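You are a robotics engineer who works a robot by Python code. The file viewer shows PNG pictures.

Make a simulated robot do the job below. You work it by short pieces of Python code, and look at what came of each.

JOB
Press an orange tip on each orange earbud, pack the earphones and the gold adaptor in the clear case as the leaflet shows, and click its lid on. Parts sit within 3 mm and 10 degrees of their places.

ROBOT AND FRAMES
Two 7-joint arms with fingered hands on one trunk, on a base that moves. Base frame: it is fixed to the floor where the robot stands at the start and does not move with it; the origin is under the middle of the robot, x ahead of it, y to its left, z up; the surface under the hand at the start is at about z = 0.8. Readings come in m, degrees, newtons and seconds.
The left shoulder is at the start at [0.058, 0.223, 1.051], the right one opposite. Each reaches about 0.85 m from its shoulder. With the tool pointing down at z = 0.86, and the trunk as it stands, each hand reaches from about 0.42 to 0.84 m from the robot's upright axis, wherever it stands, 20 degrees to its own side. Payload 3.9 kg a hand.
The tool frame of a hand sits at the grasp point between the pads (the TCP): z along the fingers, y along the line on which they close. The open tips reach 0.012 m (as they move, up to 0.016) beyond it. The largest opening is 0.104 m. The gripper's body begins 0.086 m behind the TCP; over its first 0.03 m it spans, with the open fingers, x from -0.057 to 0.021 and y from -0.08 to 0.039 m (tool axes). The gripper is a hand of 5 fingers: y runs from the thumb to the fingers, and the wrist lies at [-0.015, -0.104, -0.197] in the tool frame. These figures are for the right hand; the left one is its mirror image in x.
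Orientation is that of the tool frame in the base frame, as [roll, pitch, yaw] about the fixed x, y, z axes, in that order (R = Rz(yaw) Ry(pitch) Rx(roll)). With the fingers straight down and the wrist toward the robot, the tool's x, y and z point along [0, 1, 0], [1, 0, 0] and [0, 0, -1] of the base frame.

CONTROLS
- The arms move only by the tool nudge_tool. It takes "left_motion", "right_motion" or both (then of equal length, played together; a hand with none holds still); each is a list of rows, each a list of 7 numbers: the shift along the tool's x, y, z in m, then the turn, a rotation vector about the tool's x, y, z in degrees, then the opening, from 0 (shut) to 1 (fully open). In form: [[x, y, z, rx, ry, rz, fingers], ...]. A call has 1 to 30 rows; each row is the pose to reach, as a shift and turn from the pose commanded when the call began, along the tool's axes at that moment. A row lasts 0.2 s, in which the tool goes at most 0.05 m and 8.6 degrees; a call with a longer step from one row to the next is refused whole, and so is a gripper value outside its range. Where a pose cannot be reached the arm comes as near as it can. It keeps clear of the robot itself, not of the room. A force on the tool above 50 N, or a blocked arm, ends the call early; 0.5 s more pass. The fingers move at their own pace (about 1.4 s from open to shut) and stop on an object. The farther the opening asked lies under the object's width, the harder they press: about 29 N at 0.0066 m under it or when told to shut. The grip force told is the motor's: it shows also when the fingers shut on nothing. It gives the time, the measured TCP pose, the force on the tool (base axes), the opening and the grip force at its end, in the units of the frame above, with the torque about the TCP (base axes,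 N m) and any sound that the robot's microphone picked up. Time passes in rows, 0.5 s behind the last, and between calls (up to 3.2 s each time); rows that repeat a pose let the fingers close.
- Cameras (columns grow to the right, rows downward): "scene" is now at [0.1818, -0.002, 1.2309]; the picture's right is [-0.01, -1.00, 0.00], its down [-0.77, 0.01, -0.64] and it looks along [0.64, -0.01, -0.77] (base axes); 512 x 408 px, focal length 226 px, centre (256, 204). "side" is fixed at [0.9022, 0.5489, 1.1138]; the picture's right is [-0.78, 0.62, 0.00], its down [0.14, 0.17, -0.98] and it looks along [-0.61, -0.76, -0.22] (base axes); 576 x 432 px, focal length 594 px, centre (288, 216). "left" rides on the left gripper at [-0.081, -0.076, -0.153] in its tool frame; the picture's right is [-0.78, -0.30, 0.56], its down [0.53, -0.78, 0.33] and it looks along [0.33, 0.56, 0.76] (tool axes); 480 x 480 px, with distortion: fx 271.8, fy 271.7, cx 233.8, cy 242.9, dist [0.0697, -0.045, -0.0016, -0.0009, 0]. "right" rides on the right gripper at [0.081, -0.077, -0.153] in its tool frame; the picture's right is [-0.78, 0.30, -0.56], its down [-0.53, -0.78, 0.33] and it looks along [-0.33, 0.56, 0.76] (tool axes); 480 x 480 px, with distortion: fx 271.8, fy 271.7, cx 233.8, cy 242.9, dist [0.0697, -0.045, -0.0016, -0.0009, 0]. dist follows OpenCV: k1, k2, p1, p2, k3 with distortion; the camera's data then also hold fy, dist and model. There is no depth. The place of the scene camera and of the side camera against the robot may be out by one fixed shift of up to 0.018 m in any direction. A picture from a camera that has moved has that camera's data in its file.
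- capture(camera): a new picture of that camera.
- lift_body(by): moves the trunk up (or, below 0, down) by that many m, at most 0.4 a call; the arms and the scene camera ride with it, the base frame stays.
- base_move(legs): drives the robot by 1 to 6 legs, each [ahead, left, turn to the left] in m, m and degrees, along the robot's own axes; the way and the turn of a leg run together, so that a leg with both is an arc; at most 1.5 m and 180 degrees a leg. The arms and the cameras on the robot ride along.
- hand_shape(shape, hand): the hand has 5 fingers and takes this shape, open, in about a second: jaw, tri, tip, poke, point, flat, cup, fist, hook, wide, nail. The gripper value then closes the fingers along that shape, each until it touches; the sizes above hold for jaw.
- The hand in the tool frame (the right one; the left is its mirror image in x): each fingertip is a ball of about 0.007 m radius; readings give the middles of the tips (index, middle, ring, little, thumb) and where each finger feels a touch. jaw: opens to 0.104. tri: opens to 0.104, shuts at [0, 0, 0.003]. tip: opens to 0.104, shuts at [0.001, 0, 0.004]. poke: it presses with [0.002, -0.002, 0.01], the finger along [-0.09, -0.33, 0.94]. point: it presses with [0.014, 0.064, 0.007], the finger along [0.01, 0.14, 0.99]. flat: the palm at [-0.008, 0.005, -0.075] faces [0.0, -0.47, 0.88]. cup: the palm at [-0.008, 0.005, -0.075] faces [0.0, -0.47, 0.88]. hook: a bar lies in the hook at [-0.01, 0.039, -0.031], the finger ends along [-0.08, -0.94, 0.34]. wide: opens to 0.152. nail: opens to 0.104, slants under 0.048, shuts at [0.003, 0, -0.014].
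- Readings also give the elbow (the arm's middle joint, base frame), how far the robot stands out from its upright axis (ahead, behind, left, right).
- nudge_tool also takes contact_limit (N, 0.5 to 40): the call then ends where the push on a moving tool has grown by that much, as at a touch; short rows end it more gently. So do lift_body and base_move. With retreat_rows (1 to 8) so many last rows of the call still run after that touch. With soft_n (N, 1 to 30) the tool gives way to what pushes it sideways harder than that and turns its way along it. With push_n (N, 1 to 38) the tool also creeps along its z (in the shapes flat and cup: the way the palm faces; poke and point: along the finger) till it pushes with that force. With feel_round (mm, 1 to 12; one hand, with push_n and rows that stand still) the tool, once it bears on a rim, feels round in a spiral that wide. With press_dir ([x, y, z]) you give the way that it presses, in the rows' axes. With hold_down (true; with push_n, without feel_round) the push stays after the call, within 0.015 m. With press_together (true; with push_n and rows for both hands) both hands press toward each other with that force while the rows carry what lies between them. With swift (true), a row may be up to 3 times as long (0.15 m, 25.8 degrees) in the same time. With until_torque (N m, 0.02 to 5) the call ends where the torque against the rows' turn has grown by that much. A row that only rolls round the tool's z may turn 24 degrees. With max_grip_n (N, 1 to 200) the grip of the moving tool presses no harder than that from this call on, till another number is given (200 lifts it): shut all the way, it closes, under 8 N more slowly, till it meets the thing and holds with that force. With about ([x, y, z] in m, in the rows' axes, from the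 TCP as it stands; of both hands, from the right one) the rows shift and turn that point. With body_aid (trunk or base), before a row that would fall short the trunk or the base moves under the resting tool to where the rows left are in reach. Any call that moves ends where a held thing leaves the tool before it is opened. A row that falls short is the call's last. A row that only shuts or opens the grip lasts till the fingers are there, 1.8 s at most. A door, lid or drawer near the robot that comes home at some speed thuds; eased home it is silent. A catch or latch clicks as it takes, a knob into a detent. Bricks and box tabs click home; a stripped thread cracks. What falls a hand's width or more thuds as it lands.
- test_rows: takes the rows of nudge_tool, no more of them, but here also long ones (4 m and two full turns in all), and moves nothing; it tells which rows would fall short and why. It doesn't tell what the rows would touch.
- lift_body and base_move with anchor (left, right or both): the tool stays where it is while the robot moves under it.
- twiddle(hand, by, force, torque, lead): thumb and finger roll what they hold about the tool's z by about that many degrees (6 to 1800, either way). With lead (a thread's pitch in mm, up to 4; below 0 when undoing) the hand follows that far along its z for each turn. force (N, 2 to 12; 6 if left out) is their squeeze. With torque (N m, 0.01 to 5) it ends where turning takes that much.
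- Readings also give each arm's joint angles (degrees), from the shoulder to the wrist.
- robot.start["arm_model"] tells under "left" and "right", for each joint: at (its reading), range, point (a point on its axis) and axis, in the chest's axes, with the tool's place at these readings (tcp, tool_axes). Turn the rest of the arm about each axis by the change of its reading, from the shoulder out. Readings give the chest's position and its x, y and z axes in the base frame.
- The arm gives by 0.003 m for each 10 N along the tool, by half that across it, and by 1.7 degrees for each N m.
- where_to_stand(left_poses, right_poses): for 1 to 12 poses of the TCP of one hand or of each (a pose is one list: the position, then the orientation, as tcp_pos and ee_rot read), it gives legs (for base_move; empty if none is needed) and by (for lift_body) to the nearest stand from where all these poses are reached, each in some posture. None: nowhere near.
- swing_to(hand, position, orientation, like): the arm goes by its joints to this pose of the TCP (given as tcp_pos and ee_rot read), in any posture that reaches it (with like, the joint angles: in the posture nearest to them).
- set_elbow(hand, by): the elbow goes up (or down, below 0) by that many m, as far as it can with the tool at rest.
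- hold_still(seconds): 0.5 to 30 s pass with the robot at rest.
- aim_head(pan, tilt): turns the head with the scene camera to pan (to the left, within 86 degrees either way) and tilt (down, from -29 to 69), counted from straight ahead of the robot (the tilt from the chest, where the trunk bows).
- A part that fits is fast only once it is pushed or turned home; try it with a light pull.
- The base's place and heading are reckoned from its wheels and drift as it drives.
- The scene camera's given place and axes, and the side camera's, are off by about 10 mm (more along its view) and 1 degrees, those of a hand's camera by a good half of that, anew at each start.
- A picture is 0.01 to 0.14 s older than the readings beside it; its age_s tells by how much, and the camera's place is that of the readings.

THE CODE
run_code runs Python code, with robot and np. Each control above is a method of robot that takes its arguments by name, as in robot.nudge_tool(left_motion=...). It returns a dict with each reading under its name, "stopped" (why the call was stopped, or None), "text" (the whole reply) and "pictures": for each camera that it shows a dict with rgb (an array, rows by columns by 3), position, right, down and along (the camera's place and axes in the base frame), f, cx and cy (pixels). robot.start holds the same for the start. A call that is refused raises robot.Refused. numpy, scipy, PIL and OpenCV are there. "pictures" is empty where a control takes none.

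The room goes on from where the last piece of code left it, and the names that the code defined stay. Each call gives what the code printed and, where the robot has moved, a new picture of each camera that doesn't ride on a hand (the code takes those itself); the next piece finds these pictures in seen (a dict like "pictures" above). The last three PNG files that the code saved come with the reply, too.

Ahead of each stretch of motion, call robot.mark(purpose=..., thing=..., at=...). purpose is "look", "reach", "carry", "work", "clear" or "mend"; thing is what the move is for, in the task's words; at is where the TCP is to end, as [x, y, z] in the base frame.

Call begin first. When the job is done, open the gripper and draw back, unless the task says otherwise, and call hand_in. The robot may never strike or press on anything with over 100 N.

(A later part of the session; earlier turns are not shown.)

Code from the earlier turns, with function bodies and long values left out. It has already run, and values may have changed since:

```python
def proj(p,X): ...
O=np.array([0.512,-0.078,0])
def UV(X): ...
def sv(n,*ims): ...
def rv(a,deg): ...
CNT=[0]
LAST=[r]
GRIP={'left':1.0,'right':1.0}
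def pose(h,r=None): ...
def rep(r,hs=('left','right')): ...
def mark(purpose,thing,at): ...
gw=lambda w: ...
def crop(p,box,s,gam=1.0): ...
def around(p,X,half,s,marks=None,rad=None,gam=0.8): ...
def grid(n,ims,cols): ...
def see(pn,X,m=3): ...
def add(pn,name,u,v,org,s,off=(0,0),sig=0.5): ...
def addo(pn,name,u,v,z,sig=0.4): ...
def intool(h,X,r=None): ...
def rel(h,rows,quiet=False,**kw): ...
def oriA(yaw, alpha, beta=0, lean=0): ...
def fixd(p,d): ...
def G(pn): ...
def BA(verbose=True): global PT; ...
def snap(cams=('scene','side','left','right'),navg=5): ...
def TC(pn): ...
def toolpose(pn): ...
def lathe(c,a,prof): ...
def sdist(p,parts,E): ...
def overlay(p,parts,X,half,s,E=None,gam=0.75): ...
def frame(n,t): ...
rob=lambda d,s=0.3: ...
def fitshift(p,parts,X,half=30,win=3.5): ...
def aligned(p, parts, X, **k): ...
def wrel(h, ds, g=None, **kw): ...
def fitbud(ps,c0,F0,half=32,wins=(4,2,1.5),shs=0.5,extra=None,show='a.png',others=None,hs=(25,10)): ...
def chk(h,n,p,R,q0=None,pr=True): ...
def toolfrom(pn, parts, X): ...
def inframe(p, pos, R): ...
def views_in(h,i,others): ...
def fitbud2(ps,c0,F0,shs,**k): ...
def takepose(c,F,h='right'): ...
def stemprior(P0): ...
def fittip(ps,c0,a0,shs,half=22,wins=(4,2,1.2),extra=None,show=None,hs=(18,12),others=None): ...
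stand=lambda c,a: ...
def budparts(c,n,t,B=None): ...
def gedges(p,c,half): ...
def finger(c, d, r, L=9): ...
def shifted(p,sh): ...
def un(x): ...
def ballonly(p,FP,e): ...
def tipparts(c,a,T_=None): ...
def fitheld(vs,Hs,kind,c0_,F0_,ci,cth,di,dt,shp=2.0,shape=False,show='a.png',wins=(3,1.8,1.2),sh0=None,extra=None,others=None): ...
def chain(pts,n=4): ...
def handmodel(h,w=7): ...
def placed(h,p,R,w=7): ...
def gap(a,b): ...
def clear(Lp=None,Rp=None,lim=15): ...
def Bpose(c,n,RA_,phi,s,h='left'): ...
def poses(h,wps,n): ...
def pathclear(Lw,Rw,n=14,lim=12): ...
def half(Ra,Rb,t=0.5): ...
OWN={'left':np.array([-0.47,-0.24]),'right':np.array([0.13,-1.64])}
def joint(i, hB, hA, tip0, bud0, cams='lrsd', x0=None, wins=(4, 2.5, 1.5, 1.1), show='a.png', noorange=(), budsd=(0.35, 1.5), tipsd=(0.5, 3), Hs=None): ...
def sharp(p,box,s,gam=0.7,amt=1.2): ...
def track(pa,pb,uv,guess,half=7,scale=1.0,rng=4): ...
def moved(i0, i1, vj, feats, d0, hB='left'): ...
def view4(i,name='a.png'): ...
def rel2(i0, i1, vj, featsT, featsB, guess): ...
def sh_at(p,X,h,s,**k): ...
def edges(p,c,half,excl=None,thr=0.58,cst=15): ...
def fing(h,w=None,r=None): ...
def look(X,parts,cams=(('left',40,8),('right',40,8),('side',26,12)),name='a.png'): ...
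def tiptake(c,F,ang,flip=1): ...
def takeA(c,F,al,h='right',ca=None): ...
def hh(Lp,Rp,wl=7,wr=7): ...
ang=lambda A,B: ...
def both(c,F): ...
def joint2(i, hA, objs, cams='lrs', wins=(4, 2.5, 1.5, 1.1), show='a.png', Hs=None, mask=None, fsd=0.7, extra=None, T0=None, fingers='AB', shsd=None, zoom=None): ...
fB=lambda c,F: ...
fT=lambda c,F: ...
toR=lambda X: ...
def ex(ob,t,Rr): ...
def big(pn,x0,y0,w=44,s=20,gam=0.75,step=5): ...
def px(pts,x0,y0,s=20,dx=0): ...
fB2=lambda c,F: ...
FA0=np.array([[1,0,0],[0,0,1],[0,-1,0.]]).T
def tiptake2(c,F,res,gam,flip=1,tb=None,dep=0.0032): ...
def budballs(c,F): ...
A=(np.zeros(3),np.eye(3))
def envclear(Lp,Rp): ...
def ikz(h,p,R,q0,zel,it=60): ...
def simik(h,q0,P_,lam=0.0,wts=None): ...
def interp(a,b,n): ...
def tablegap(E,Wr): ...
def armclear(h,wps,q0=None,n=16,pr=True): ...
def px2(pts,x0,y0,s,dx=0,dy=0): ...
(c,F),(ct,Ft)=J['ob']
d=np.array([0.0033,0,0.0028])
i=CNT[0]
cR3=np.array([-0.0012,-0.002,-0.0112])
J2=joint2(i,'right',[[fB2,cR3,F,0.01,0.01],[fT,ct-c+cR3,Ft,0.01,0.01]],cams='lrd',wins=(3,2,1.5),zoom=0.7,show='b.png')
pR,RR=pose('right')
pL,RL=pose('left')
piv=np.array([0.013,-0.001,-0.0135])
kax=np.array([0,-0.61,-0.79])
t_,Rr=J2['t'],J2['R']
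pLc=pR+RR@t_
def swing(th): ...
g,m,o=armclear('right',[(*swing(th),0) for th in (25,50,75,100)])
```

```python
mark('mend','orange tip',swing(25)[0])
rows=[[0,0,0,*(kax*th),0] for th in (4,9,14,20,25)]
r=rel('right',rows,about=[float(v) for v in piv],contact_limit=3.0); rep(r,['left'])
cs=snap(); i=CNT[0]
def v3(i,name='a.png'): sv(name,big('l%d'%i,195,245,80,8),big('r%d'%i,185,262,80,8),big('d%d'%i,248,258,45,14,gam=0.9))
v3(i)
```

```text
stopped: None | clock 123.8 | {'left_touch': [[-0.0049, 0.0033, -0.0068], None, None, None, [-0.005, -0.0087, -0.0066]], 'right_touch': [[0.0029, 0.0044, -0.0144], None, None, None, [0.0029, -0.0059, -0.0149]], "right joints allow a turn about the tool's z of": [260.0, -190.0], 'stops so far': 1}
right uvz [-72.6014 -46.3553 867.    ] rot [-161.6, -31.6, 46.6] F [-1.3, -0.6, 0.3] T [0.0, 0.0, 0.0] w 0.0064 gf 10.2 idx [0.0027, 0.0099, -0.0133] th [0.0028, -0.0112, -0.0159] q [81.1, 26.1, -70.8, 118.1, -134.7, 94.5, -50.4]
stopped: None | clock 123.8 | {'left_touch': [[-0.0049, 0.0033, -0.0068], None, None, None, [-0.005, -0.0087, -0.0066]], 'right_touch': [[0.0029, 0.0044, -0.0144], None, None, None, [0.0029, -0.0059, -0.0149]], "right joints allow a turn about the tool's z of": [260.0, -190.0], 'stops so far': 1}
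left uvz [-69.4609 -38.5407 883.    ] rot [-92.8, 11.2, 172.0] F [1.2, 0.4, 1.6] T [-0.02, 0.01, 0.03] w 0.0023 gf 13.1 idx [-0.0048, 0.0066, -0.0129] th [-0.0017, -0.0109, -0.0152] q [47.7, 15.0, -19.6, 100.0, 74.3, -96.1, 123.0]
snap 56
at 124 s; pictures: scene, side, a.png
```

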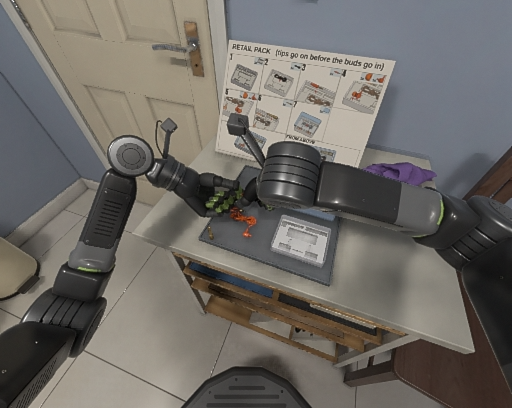

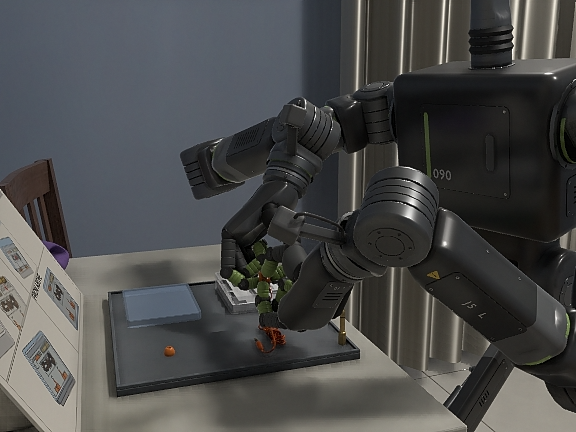

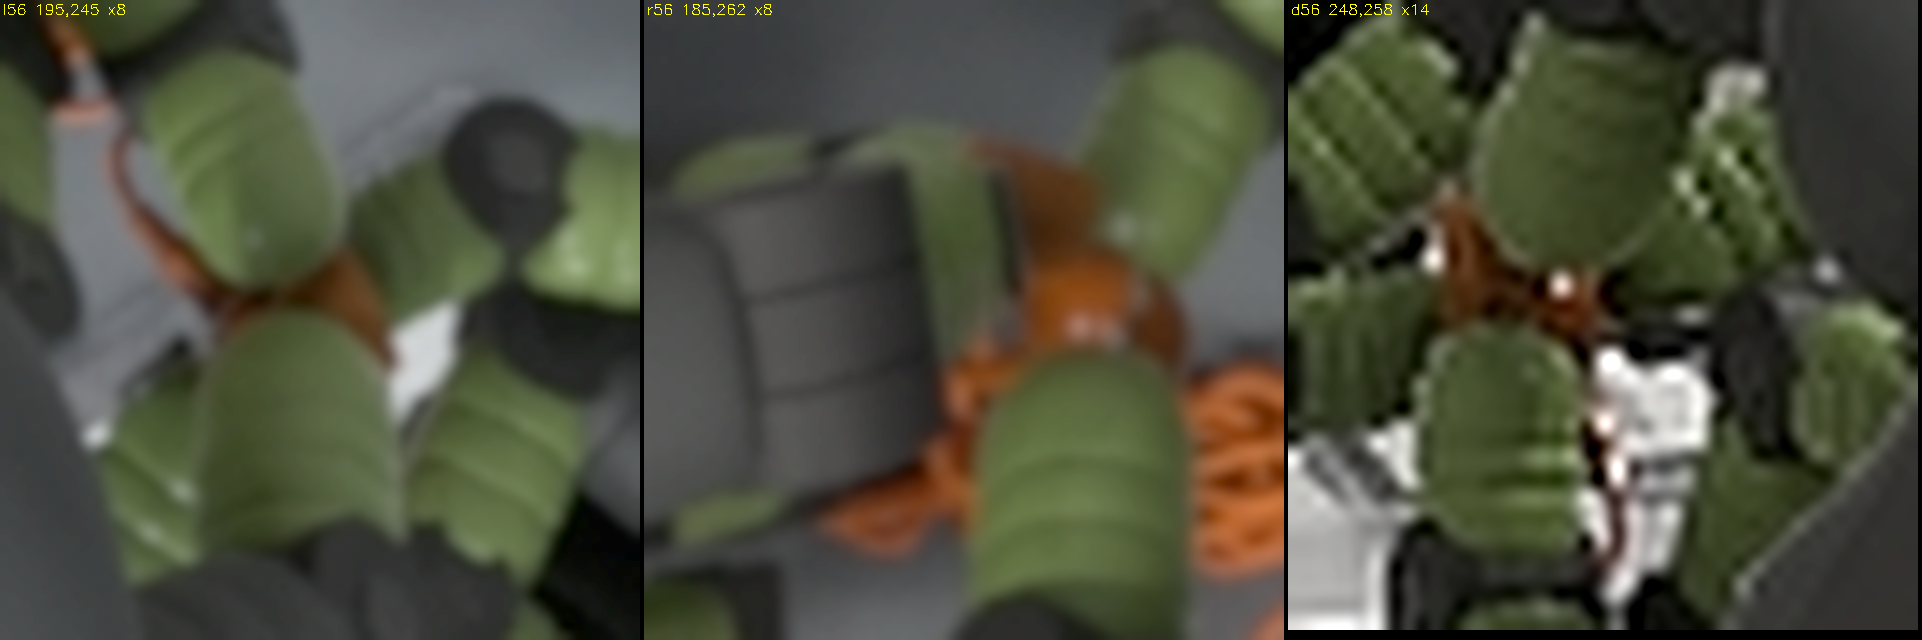

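```python
pL,RL=pose('left'); g=gw(0.015); d=np.array([0,0,0.003]); mark('mend','orange tip',pL+RL@d*2)
r=rel('left',[[0,0,0,0,0,0,g],[*d,0,0,0,g]],contact_limit=3.0)
cs=snap(); i=CNT[0]
v3(i)
cR3=np.array([0.0003,-0.0005,-0.014])
J2=joint2(i,'right',[[fB2,cR3,F,0.01,0.01],[fT,ct-c+cR3,Ft,0.01,0.01]],cams='lrd',wins=(3,2,1.5),zoom=0.7,show='b.png')
```

```text
stopped: None | clock 125.5 | {'left_touch': [None, None, None, None, [-0.002, -0.0095, -0.0112]], 'right_touch': [[0.0035, 0.005, -0.0143], None, None, None, [0.003, -0.0053, -0.0148]], "left joints allow a turn about the tool's z of": [260.0, -100.0], 'stops so far': 1}
left uvz [-64.9437 -38.3304 883.5   ] rot [-92.8, 11.3, 171.9] F [0.0, -0.3, 0.3] T [0.04, 0.0, -0.04] w 0.0146 gf 0.0 idx [-0.0023, 0.0144, -0.0128] th [-0.0015, -0.0152, -0.0145] q [47.7, 14.7, -19.9, 100.0, 74.0, -95.9, 123.2]
snap 57
dt [-0.79  0.68  2.06] A fingers [[4.0, 9.7, -13.5], [2.3, -10.7, -15.7]] B fingers [[-2.4, 14.8, -13.0], [-1.3, -15.3, -14.5]] shifts [ 0.1 -0.   0.4 -0.9 -0.1  0.9]
  in right [  0.3  -0.5 -14. ] [ 0.999 -0.043 -0.011] [ 0.01 -0.    1.  ] | in left [ 7.4  1.2 -0.2] [-0.55  -0.411 -0.727] [ 0.12  0.82 -0.56]
  in right [ 17.9   4.8 -16.4] [-0.181 -0.777  0.603] [ 0.98 -0.17  0.07] | in left [-7.3 -5.4 -9.1] [ 0.804  0.252 -0.539] [-0.43 -0.39 -0.82]
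at 126 s; pictures: scene, side, a.png, b.png
```

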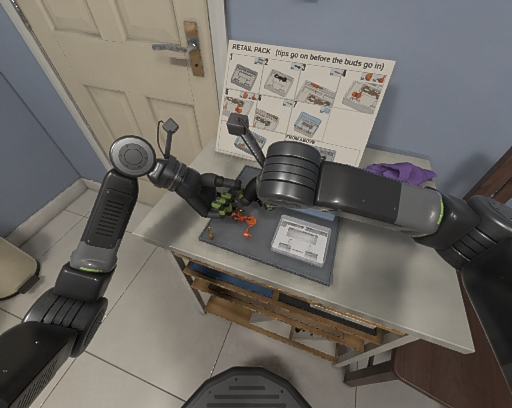

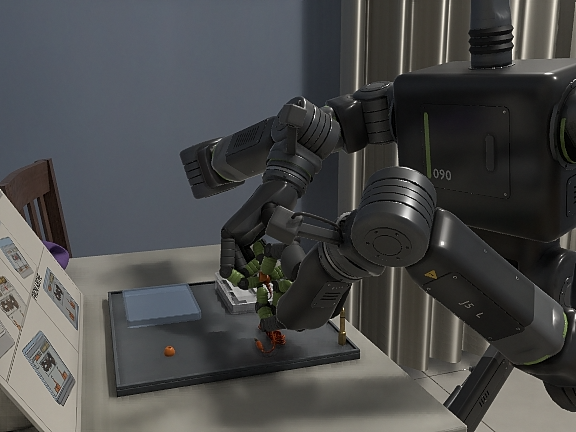

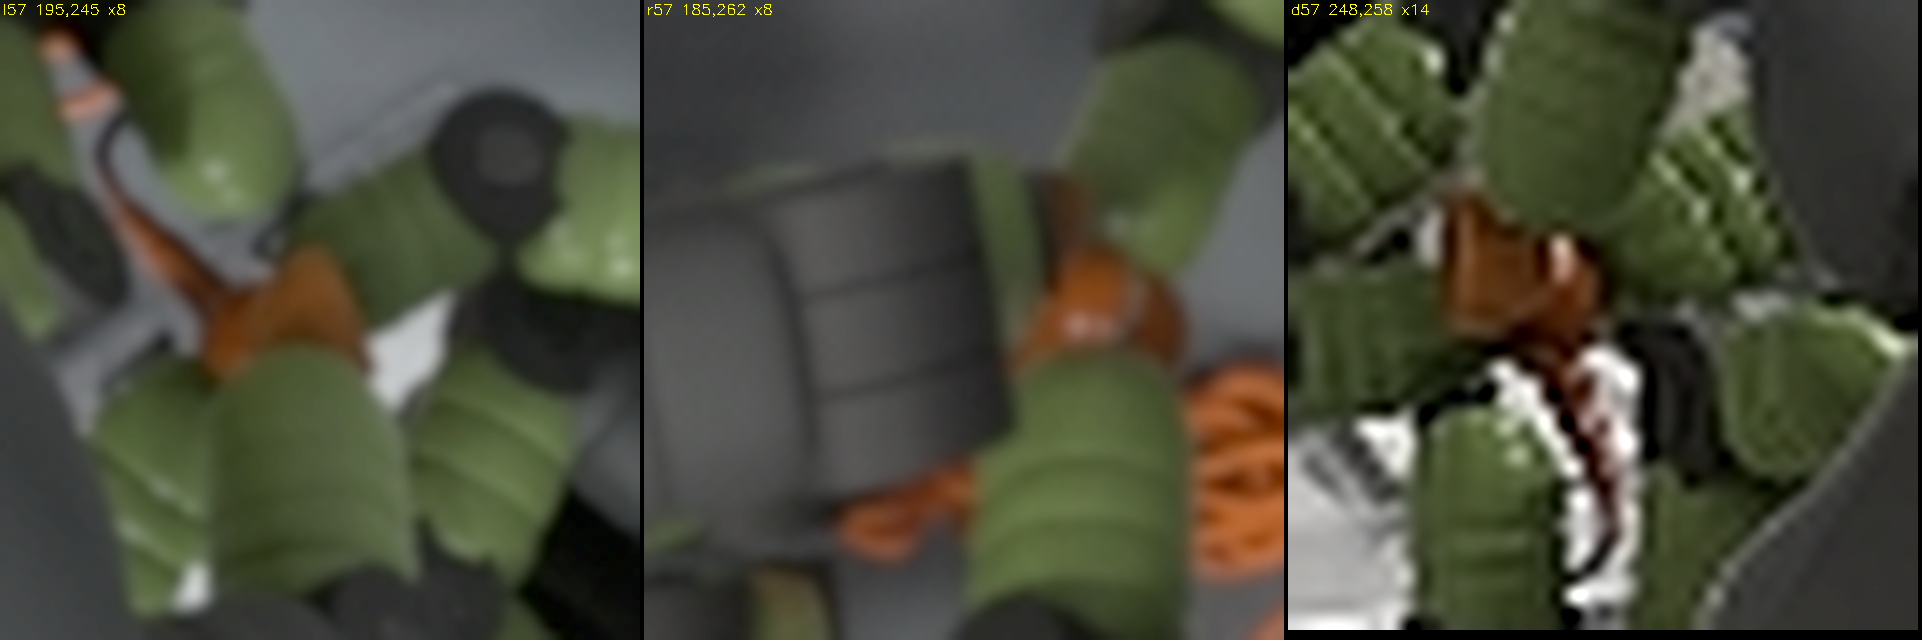

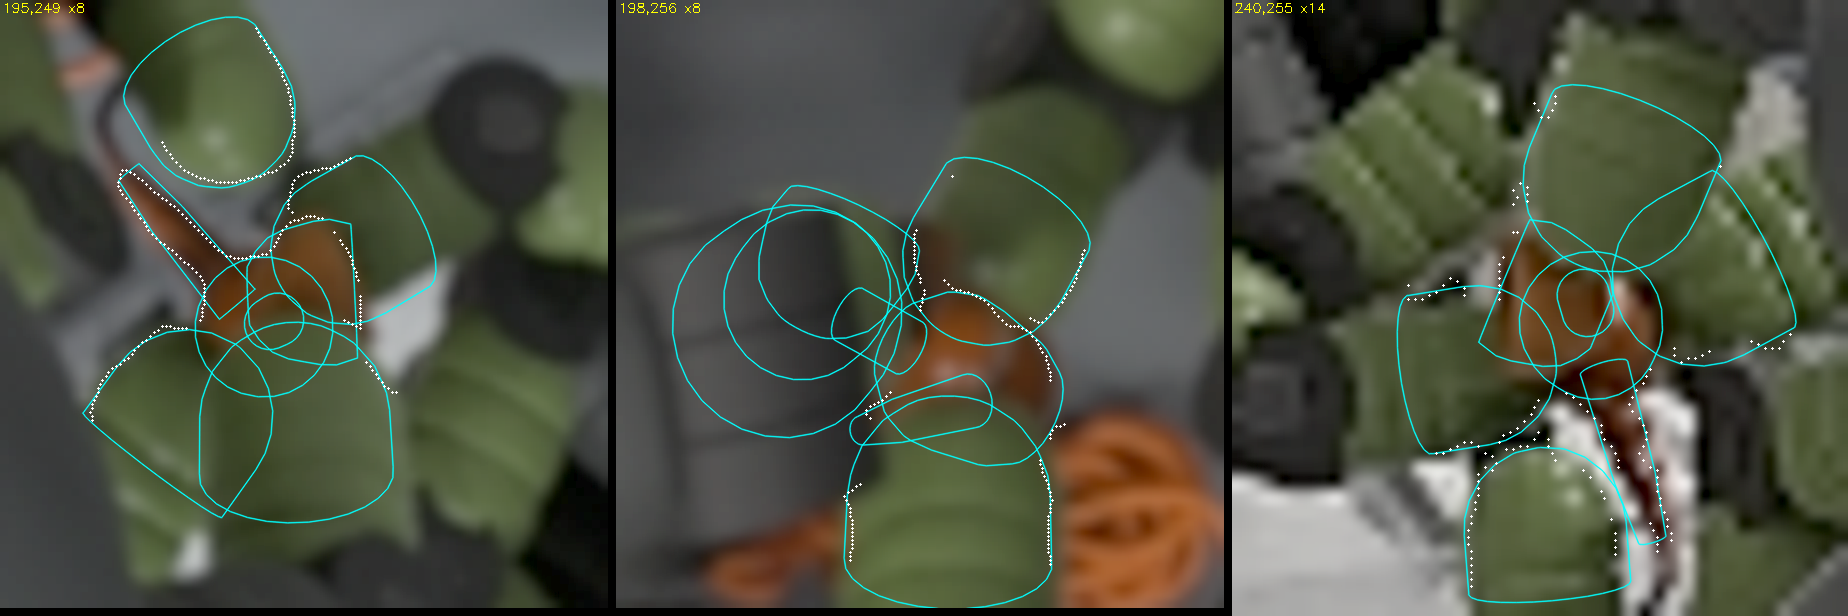

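```python
t_,Rr=J2['t'],J2['R']
for d in ((0,0,0),(0,-1.2,1.5),(0,-1.2,2.5),(0.8,-1.2,2.5),(0,-1.2,3.5)):
    B=(t_+Rr@np.array(d)/1000,Rr); print(d,[(float(a),b) for a,b in hh(B,A,5,6)])
print(Rr.T@np.array([1,0,0.]))
```

```text
(0, 0, 0) [(2.4, 'Lindex-Rindex'), (5.0, 'Lthumb-Rthumb'), (8.1, 'Lthumb-Rindex')]
(0, -1.2, 1.5) [(0.7, 'Lindex-Rindex'), (4.7, 'Lthumb-Rthumb'), (6.9, 'Lcurl-Rthumb')]
(0, -1.2, 2.5) [(-0.3, 'Lindex-Rindex'), (4.3, 'Lthumb-Rthumb'), (6.0, 'Lcurl-Rthumb')]
(0.8, -1.2, 2.5) [(-0.3, 'Lindex-Rindex'), (3.7, 'Lthumb-Rthumb'), (5.9, 'Lcurl-Rthumb')]
(0, -1.2, 3.5) [(-1.2, 'Lindex-Rindex'), (4.0, 'Lthumb-Rthumb'), (5.1, 'Lcurl-Rthumb')]
[-0.5836 -0.3851 -0.7149]
at 126 s; pictures: none, as the robot has not moved
```

```python
d=np.array([0,-0.0008,0.0018])
r=rel('left',[[*d,0,0,0,GRIP['left']],[*d,0,0,0,0],[*d,0,0,0,0]],max_grip_n=8)
cs=snap(); i=CNT[0]; v3(i)
```

```text
stopped: None | clock 127.5 | {'left_mean force': [-0.48, 2.65, 2.11], 'left_touch': [[-0.0026, 0.0048, -0.0107], None, None, None, [-0.0029, -0.0073, -0.0122]], 'right_mean force': [0.25, -2.53, -1.08], 'right_touch': [[0.0054, 0.0058, -0.014], None, None, None, [0.0038, -0.0056, -0.0151]], "left joints allow a turn about the tool's z of": [260.0, -100.0], 'stops so far': 1}
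left uvz [-64.4759 -38.1537 882.6   ] rot [-92.8, 11.3, 171.9] F [0.0, 1.5, 2.5] T [0.04, -0.02, 0.0] w 0.0082 gf 8.3 idx [-0.004, 0.0101, -0.0144] th [-0.0025, -0.0123, -0.0146] q [47.8, 14.6, -20.0, 100.0, 73.9, -95.9, 123.3]
snap 58
at 127 s; pictures: scene, side, a.png
```

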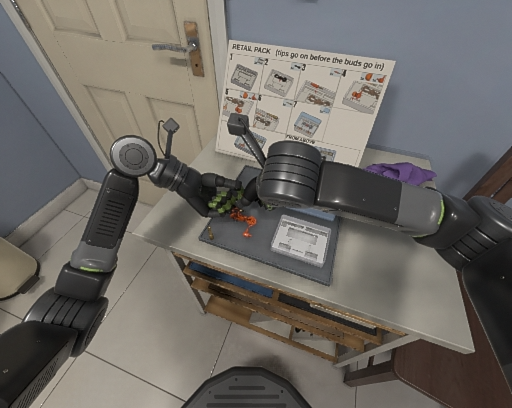

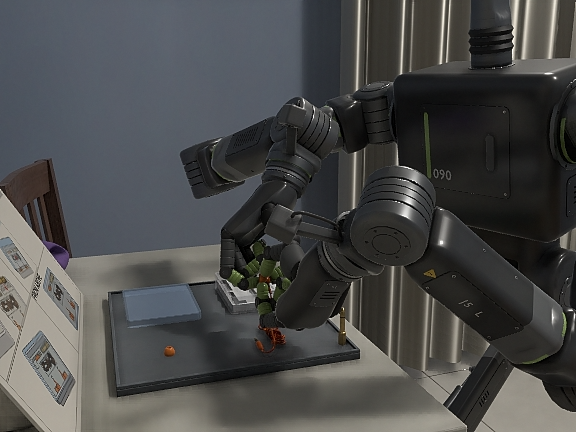

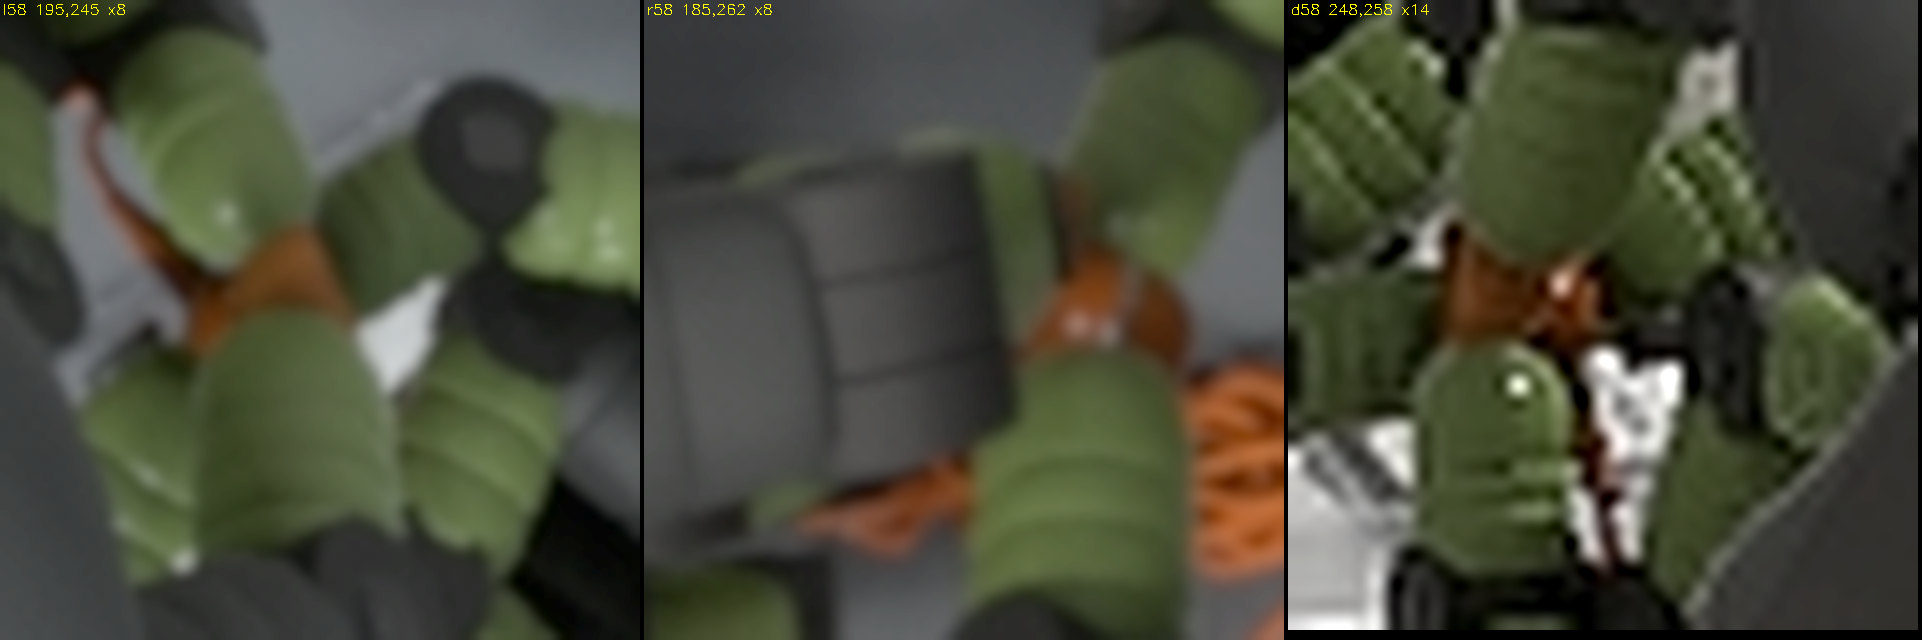

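```python
nL=np.array([-0.57,-0.40,-0.72]); nL/=np.linalg.norm(nL); nR=np.array([1,0,0.])
pL,RL=pose('left'); mark('mend','orange tip',pL+RL@nL*0.0075)
ds=(1.0,4.0,7.5)
r=robot.nudge_tool(left_motion=[[float(v) for v in (*(nL*d/1000),0,0,0,0)] for d in ds],right_motion=[[float(v) for v in (*(-nR*d/1000),0,0,0,0)] for d in ds],max_grip_n=18); LAST[0]=r; rep(r)
r=robot.nudge_tool(left_motion=[[0,0,0,0,0,0,0]],right_motion=[[0,0,0,0,0,0,0]],max_grip_n=9); LAST[0]=r; rep(r)
cs=snap(); i=CNT[0]; v3(i)
```

```text
stopped: None | clock 128.4 | {'left_touch': [[-0.0017, 0.0054, -0.0089], None, None, None, [-0.003, -0.0058, -0.0095]], 'right_touch': [[0.0052, 0.0049, -0.0135], None, None, None, [0.0047, -0.0065, -0.0148]], "left joints allow a turn about the tool's z of": [250.0, -100.0], "right joints allow a turn about the tool's z of": [260.0, -190.0], 'stops so far': 1}
left uvz [-64.4677 -36.7609 884.1   ] rot [-92.8, 10.8, 171.5] F [-5.3, -4.0, -4.8] T [-0.02, -0.03, 0.02] w 0.004 gf 17.9 idx [-0.0026, 0.0096, -0.0127] th [-0.0019, -0.0098, -0.0145] q [48.2, 14.6, -20.0, 99.6, 74.3, -96.3, 123.3]
right uvz [-70.3271 -47.8477 865.6   ] rot [-161.5, -31.8, 47.1] F [5.8, 5.3, 3.8] T [-0.09, 0.06, 0.05] w 0.0059 gf 18.1 idx [0.0053, 0.0091, -0.0137] th [0.0052, -0.0114, -0.0147] q [80.7, 27.0, -70.7, 118.9, -134.8, 94.0, -50.6]
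stopped: None | clock 129.1 | {'left_mean force': [-4.74, -3.52, -2.85], 'left_touch': [[-0.0029, 0.0053, -0.0064], None, None, None, [-0.0029, -0.0046, -0.0076]], 'right_mean force': [4.61, 3.78, 2.69], 'right_touch': [[0.0043, 0.0055, -0.014], None, None, None, [0.0044, -0.0055, -0.0145]], "left joints allow a turn about the tool's z of": [250.0, -100.0], "right joints allow a turn about the tool's z of": [260.0, -190.0], 'stops so far': 1}
left uvz [-66.7107 -38.4636 885.9   ] rot [-92.7, 11.0, 171.7] F [-5.0, -2.8, -2.4] T [-0.01, 0.01, 0.02] w 0.0045 gf 10.2 idx [-0.004, 0.0098, -0.0128] th [-0.0019, -0.0098, -0.0145] q [48.2, 14.7, -19.8, 99.5, 74.3, -96.3, 123.2]
right uvz [-68.0445 -47.9473 864.5   ] rot [-161.5, -31.7, 46.9] F [5.0, 1.5, 3.1] T [-0.05, 0.07, 0.03] w 0.0059 gf 10.6 idx [0.0042, 0.0086, -0.0141] th [0.0042, -0.0112, -0.015] q [80.7, 27.1, -70.8, 119.0, -134.7, 94.0, -50.6]
snap 59
at 129 s; pictures: scene, side, a.png
```

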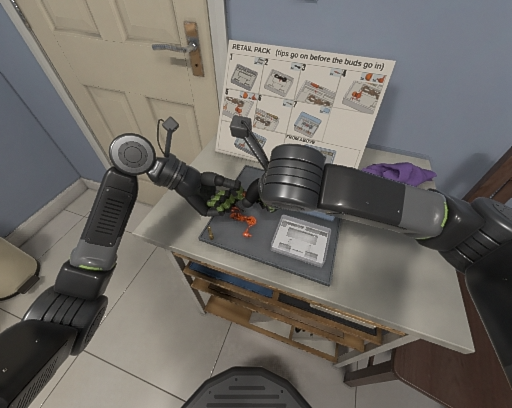

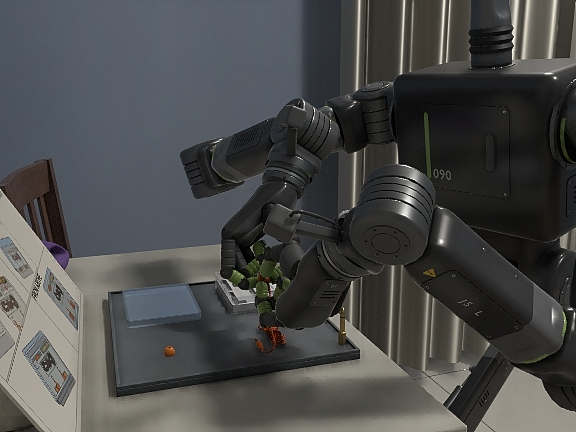

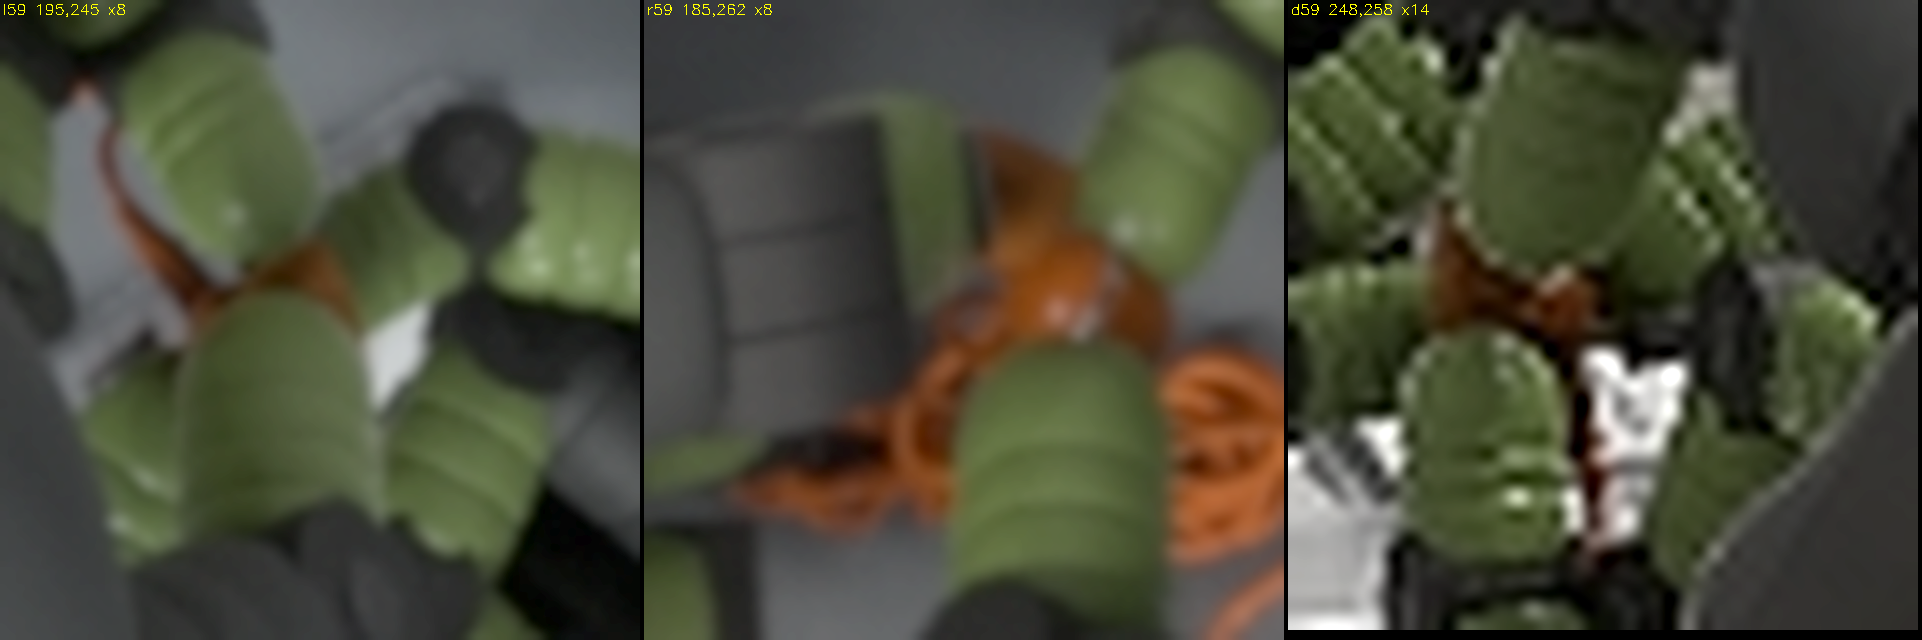

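```python
cR3=np.array([0.0015,-0.0005,-0.014])
J2=joint2(59,'right',[[fB2,cR3,F,0.01,0.01],[fT,ct-c+cR3,Ft,0.01,0.01]],cams='lrd',wins=(3,2,1.5),zoom=0.7,show='b.png')
t_,Rr=J2['t'],J2['R']; pR,RR=pose('right'); pL,RL=pose('left'); pLc=pR+RR@t_
piv=np.array([0.014,-0.001,-0.0138])
def turn(k,th):
    Rq=rv(np.array(k,float),th); return pR+RR@(piv-Rq@piv),RR@Rq
for th in (-60,-45,-30,-15,0,15,30,45,60):
    Pp=turn([1,0,0],th); print(th,[(float(a),b) for a,b in hh((pLc,RL),Pp,5,6)],round(envclear((pL,RL),Pp)),end=' '); armclear('right',[(*Pp,0)])
```

```text
dt [-1.24  0.51  1.17] A fingers [[3.2, 8.6, -14.2], [3.5, -11.0, -15.5]] B fingers [[-3.9, 9.7, -12.3], [-1.4, -9.6, -14.9]] shifts [ 0.1 -0.1  0.9 -0.6 -0.1  1.2]
  in right [  1.5  -0.5 -14. ] [ 0.999 -0.043 -0.011] [ 0.01 -0.    1.  ] | in left [10.2  4.5  3.4] [-0.54  -0.419 -0.73 ] [ 0.12  0.82 -0.56]
  in right [ 19.1   4.8 -16.4] [-0.181 -0.777  0.603] [ 0.98 -0.17  0.07] | in left [-4.5 -2.2 -5.7] [ 0.809  0.251 -0.532] [-0.41 -0.4  -0.82]
-60 [(-2.4, 'Lcurl-Rthumb'), (6.5, 'Lindex-Rthumb'), (11.6, 'Lindex-Rindex')] 20 right forearm-table min 91 (row 15) end 91 | margin min -24 end -24 | elbow z end 0.980 [  88.   -1. -103.  103. -168.  139.  -31.]
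-45 [(0.2, 'Lcurl-Rthumb'), (8.0, 'Lindex-Rthumb'), (10.5, 'Lindex-Rindex')] 20 right forearm-table min 99 (row 0) end 117 | margin min -15 end -15 | elbow z end 0.980 [  87.    6.  -95.  112. -163.  130.  -33.]
-30 [(3.4, 'Lcurl-Rthumb'), (9.3, 'Lindex-Rindex'), (9.5, 'Lindex-Rthumb')] 20 right forearm-table min 99 (row 0) end 113 | margin min -4 end -4 | elbow z end 0.976 [  86.   14.  -87.  118. -156.  119.  -37.]
-15 [(6.7, 'Lcurl-Rthumb'), (8.0, 'Lindex-Rindex'), (10.8, 'Lindex-Rthumb')] 20 right forearm-table min 98 (row 0) end 107 | margin min 8 end 8 | elbow z end 0.969 [  83.   21.  -78.  120. -147.  106.  -43.]
0 [(6.7, 'Lindex-Rindex'), (11.2, 'Lthumb-Rthumb'), (12.0, 'Lcurl-Rthumb')] 20 right forearm-table min 98 (row 8) end 98 | margin min 21 end 21 | elbow z end 0.961 [  81.   27.  -71.  119. -135.   94.  -51.]
15 [(5.5, 'Lindex-Rindex'), (10.8, 'Lthumb-Rthumb'), (12.9, 'Lindex-Rthumb')] 20 right forearm-table min 88 (row 15) end 88 | margin min 21 end 29 | elbow z end 0.951 [  77.   32.  -64.  114. -121.   83.  -62.]
30 [(3.9, 'Lindex-Rindex'), (10.6, 'Lthumb-Rthumb'), (13.6, 'Lindex-Rthumb')] 18 right forearm-table min 77 (row 15) end 77 | margin min 22 end 37 | elbow z end 0.939 [  74.   33.  -60.  106. -105.   77.  -76.]
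45 [(0.4, 'Lindex-Rindex'), (10.6, 'Lthumb-Rthumb'), (13.9, 'Lindex-Rthumb')] 20 right forearm-table min 63 (row 15) end 63 | margin min 22 end 38 | elbow z end 0.925 [ 71.  32. -56.  96. -89.  76. -90.]
60 [(-2.8, 'Lindex-Rindex'), (10.7, 'Lthumb-Rthumb'), (14.0, 'Lindex-Rthumb')] 12 right forearm-table min 49 (row 15) end 49 | margin min 23 end 33 | elbow z end 0.911 [  69.   28.  -53.   84.  -76.   81. -104.]
at 129 s; pictures: b.png
```

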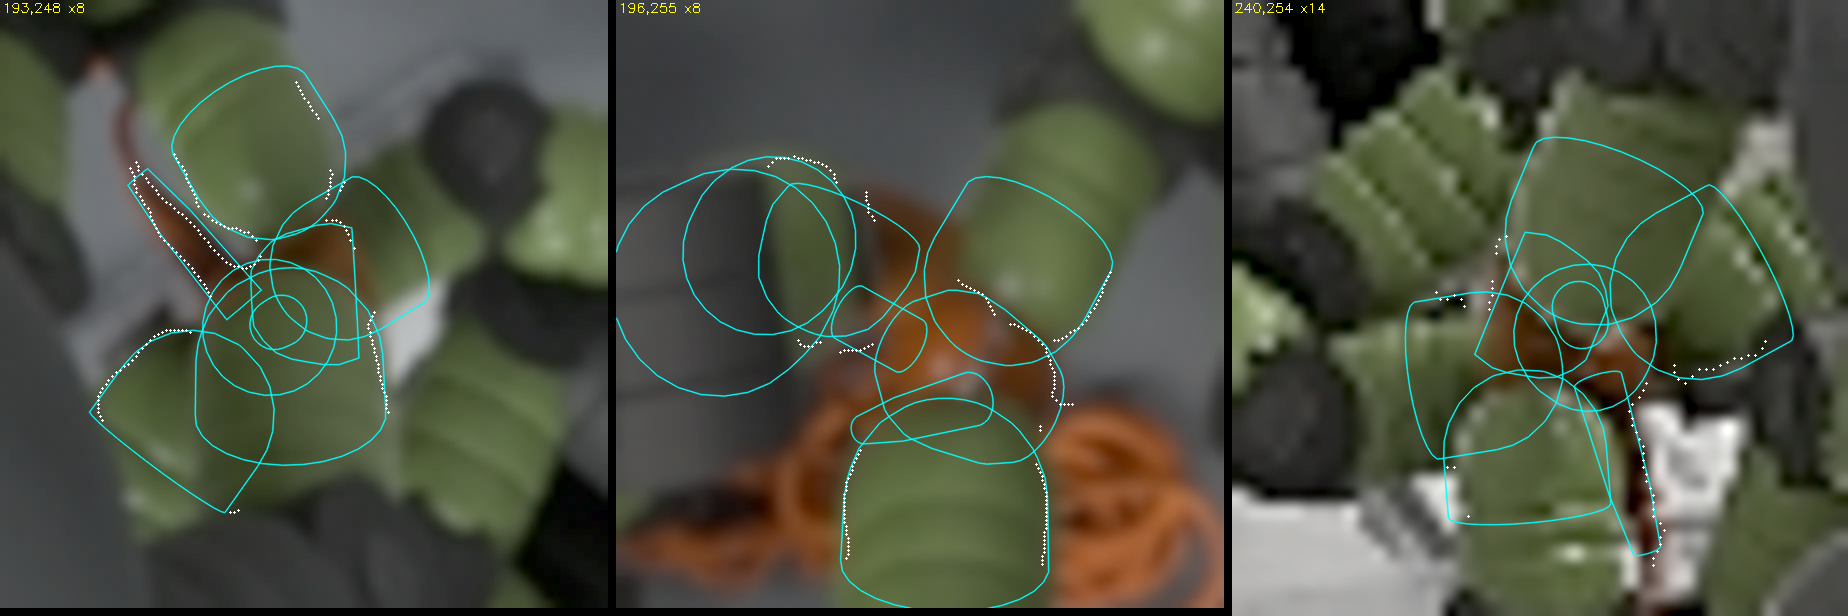

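```python
g=gw(0.017); pL,RL=pose('left'); mark('mend','orange tip',pL-RL[:,2]*0.012)
r=rel('left',[[0,0,0,0,0,0,g],[0,0,-0.004,0,0,0,g],[0,0,-0.011,0,0,0,g]]); rep(r,['right'])
cs=snap(); i=CNT[0]
pR,RR=pose('right'); X=pR+RR@np.array([0.012,0,-0.014]); print([proj(cs[k],X) for k in ('left','right','side','scene')])
def at(pn,X,w=44,s=18,gam=0.75):
    u=proj(G(pn),X)[0]; return big(pn,int(u[0])-w//2,int(u[1])-w//2,w,s,gam)
grid('a.png',[at('l%d'%i,X),at('r%d'%i,X),at('d%d'%i,X,33,24,0.85),at('s%d'%i,X,22,36)],2)
```

```text
stopped: None | clock 131.8 | {'right_touch': [[0.0032, 0.0037, -0.0147], None, None, None, [0.003, -0.0072, -0.0148]], "left joints allow a turn about the tool's z of": [250.0, -80.0], 'stops so far': 1}
left uvz [-81.4122 -38.0324 887.5   ] rot [-92.7, 11.2, 172.3] F [0.1, 0.0, -0.6] T [-0.01, -0.01, -0.01] w 0.0167 gf 0.1 idx [-0.0031, 0.0153, -0.0137] th [-0.0025, -0.0162, -0.0147] q [48.3, 16.0, -18.6, 99.4, 75.3, -96.7, 122.4]
stopped: None | clock 131.8 | {'right_touch': [[0.0032, 0.0037, -0.0147], None, None, None, [0.003, -0.0072, -0.0148]], "left joints allow a turn about the tool's z of": [250.0, -80.0], 'stops so far': 1}
right uvz [-67.1901 -47.9452 863.2   ] rot [-161.5, -31.5, 47.0] F [-0.2, -0.4, -0.2] T [-0.01, 0.0, 0.02] w 0.0058 gf 9.7 idx [0.0042, 0.0086, -0.0141] th [0.0032, -0.0125, -0.0148] q [80.5, 27.2, -70.9, 119.2, -134.8, 94.1, -50.5]
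snap 60
[array([[233.6824, 287.8473]]), array([[232.6852, 292.2508]]), array([[264.0416, 279.6806]]), array([[244.6779, 196.9201]])]
at 132 s; pictures: scene, side, a.png
```

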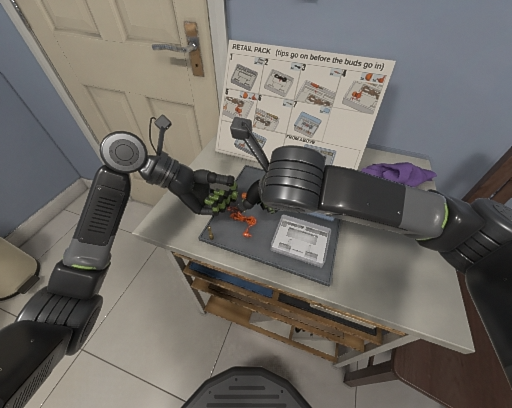

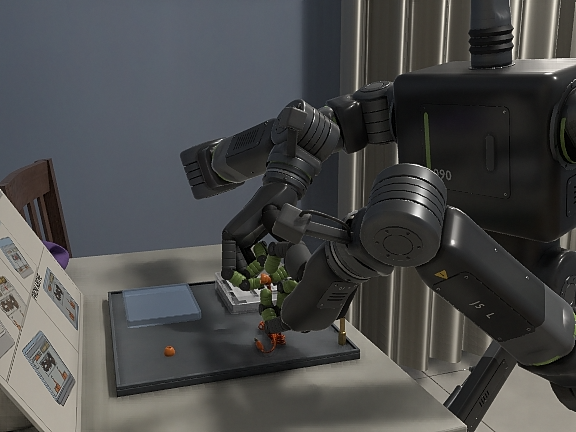

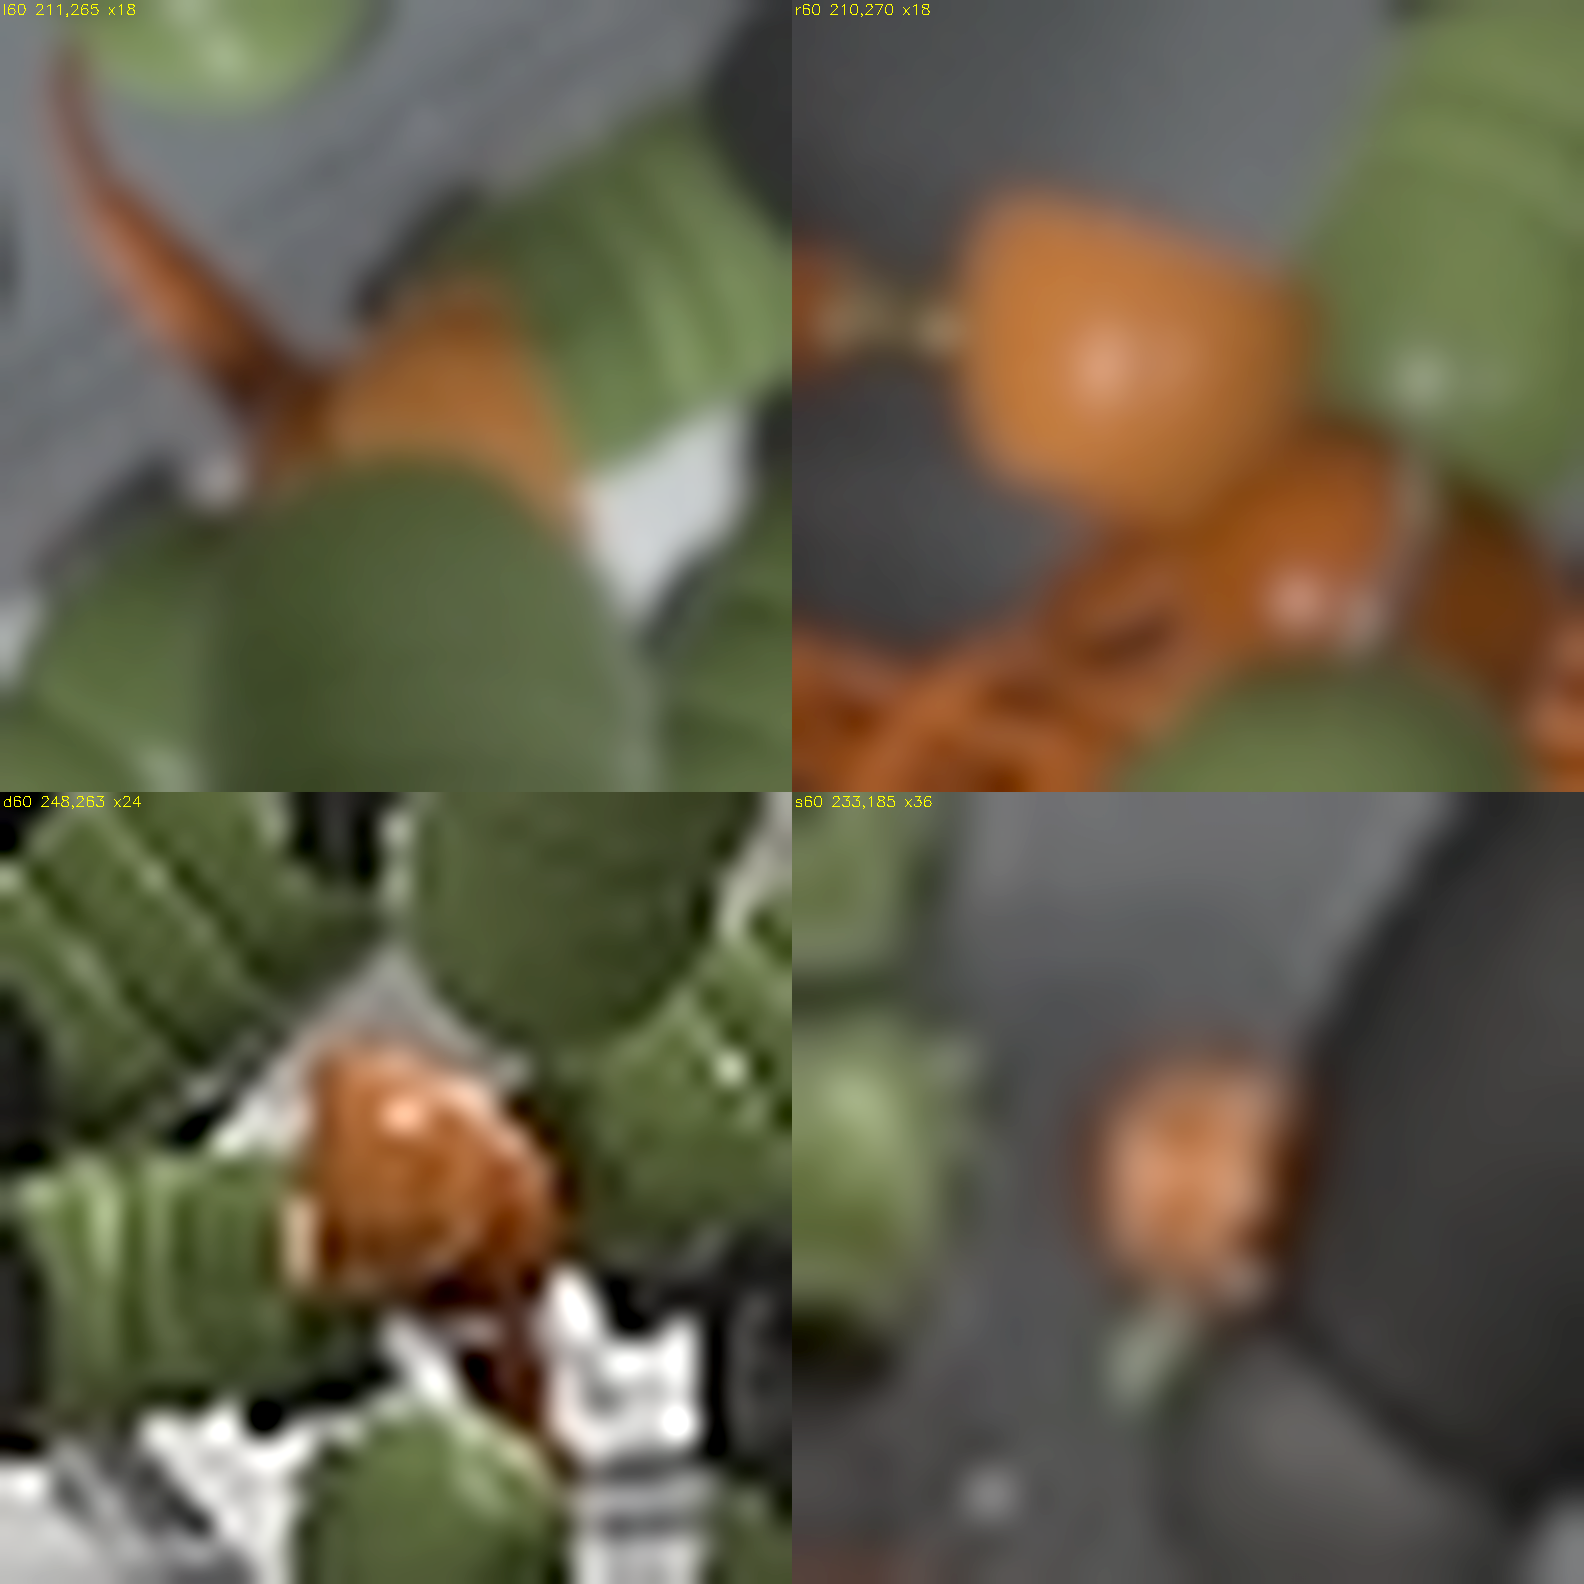

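```python
man={'l':[px2([(130,185),(220,275),(290,350),(75,240),(150,350),(225,420)],211,265,18),px2([(470,265),(410,300),(350,375),(320,430),(515,330),(555,420),(585,500)],211,265,18)],
 'r':[px2([(1340,420),(1390,440),(1530,530),(1560,610),(1190,590)],210,270,18,792),px2([(1020,185),(975,220),(950,300),(955,400),(990,465),(1060,505),(1140,530),(1120,205),(1220,245),(1300,285),(1315,350)],210,270,18,792)],
 'd':[px2([(520,1130),(565,1200),(555,1260),(490,1350),(545,1330)],248,263,24,0,792),px2([(340,1040),(400,1050),(460,1090),(490,1170),(460,1255),(400,1290),(320,1300),(310,1180),(310,1080)],248,263,24,0,792)]}
rg={'r':px2([(1415,480),(1400,560),(1365,625)],210,270,18,792)}
cR3=np.array([0.0003,-0.0015,-0.0145])
J3=joint2(60,'right',[[fB2,cR3,F,1.0,8],[fT,ct-c+cR3,Ft,3,25]],cams='lrd',manual=man,ring=rg,wins=(5,3,2,1.5),zoom=0.7)
(c3,F3),(ct3,Ft3)=J3['ob']; print('tip in bud',F3.T@(ct3-c3)*1000,F3.T@Ft3[:,0]); d=c3+F3[:,0]*0.0142-ct3; h_=d@Ft3[:,0]; print('nozzle end: h',h_*1000,'radial',F3.T@(d-h_*Ft3[:,0])*1000)
```

```text
dt [0.07 0.45 1.19] A fingers [[3.6, 8.6, -14.5], [3.4, -12.2, -15.9]] B fingers [[-3.0, 15.7, -13.8], [-2.4, -16.3, -14.7]] shifts [ 0.   0.  -0.2  0.  -0.5  0.7]
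  in right [  0.1  -1.4 -13. ] [ 0.999 -0.01   0.038] [-0.04 -0.01  1.  ] | in left [16.   8.6 18.2] [-0.57  -0.354 -0.741] [ 0.16  0.84 -0.52]
  in right [ 16.5   4.9 -16. ] [-0.271 -0.819  0.506] [ 0.96 -0.24  0.12] | in left [ 1.   2.5 10.8] [ 0.881  0.182 -0.436] [-0.35 -0.37 -0.86]
tip in bud [16.2286 -3.6777 -6.38  ] [-0.2442  0.5219  0.8173]
nozzle end: h 7.629142274388054 radial [-0.1654 -0.3039  0.1446]
at 132 s; pictures: a.png
```

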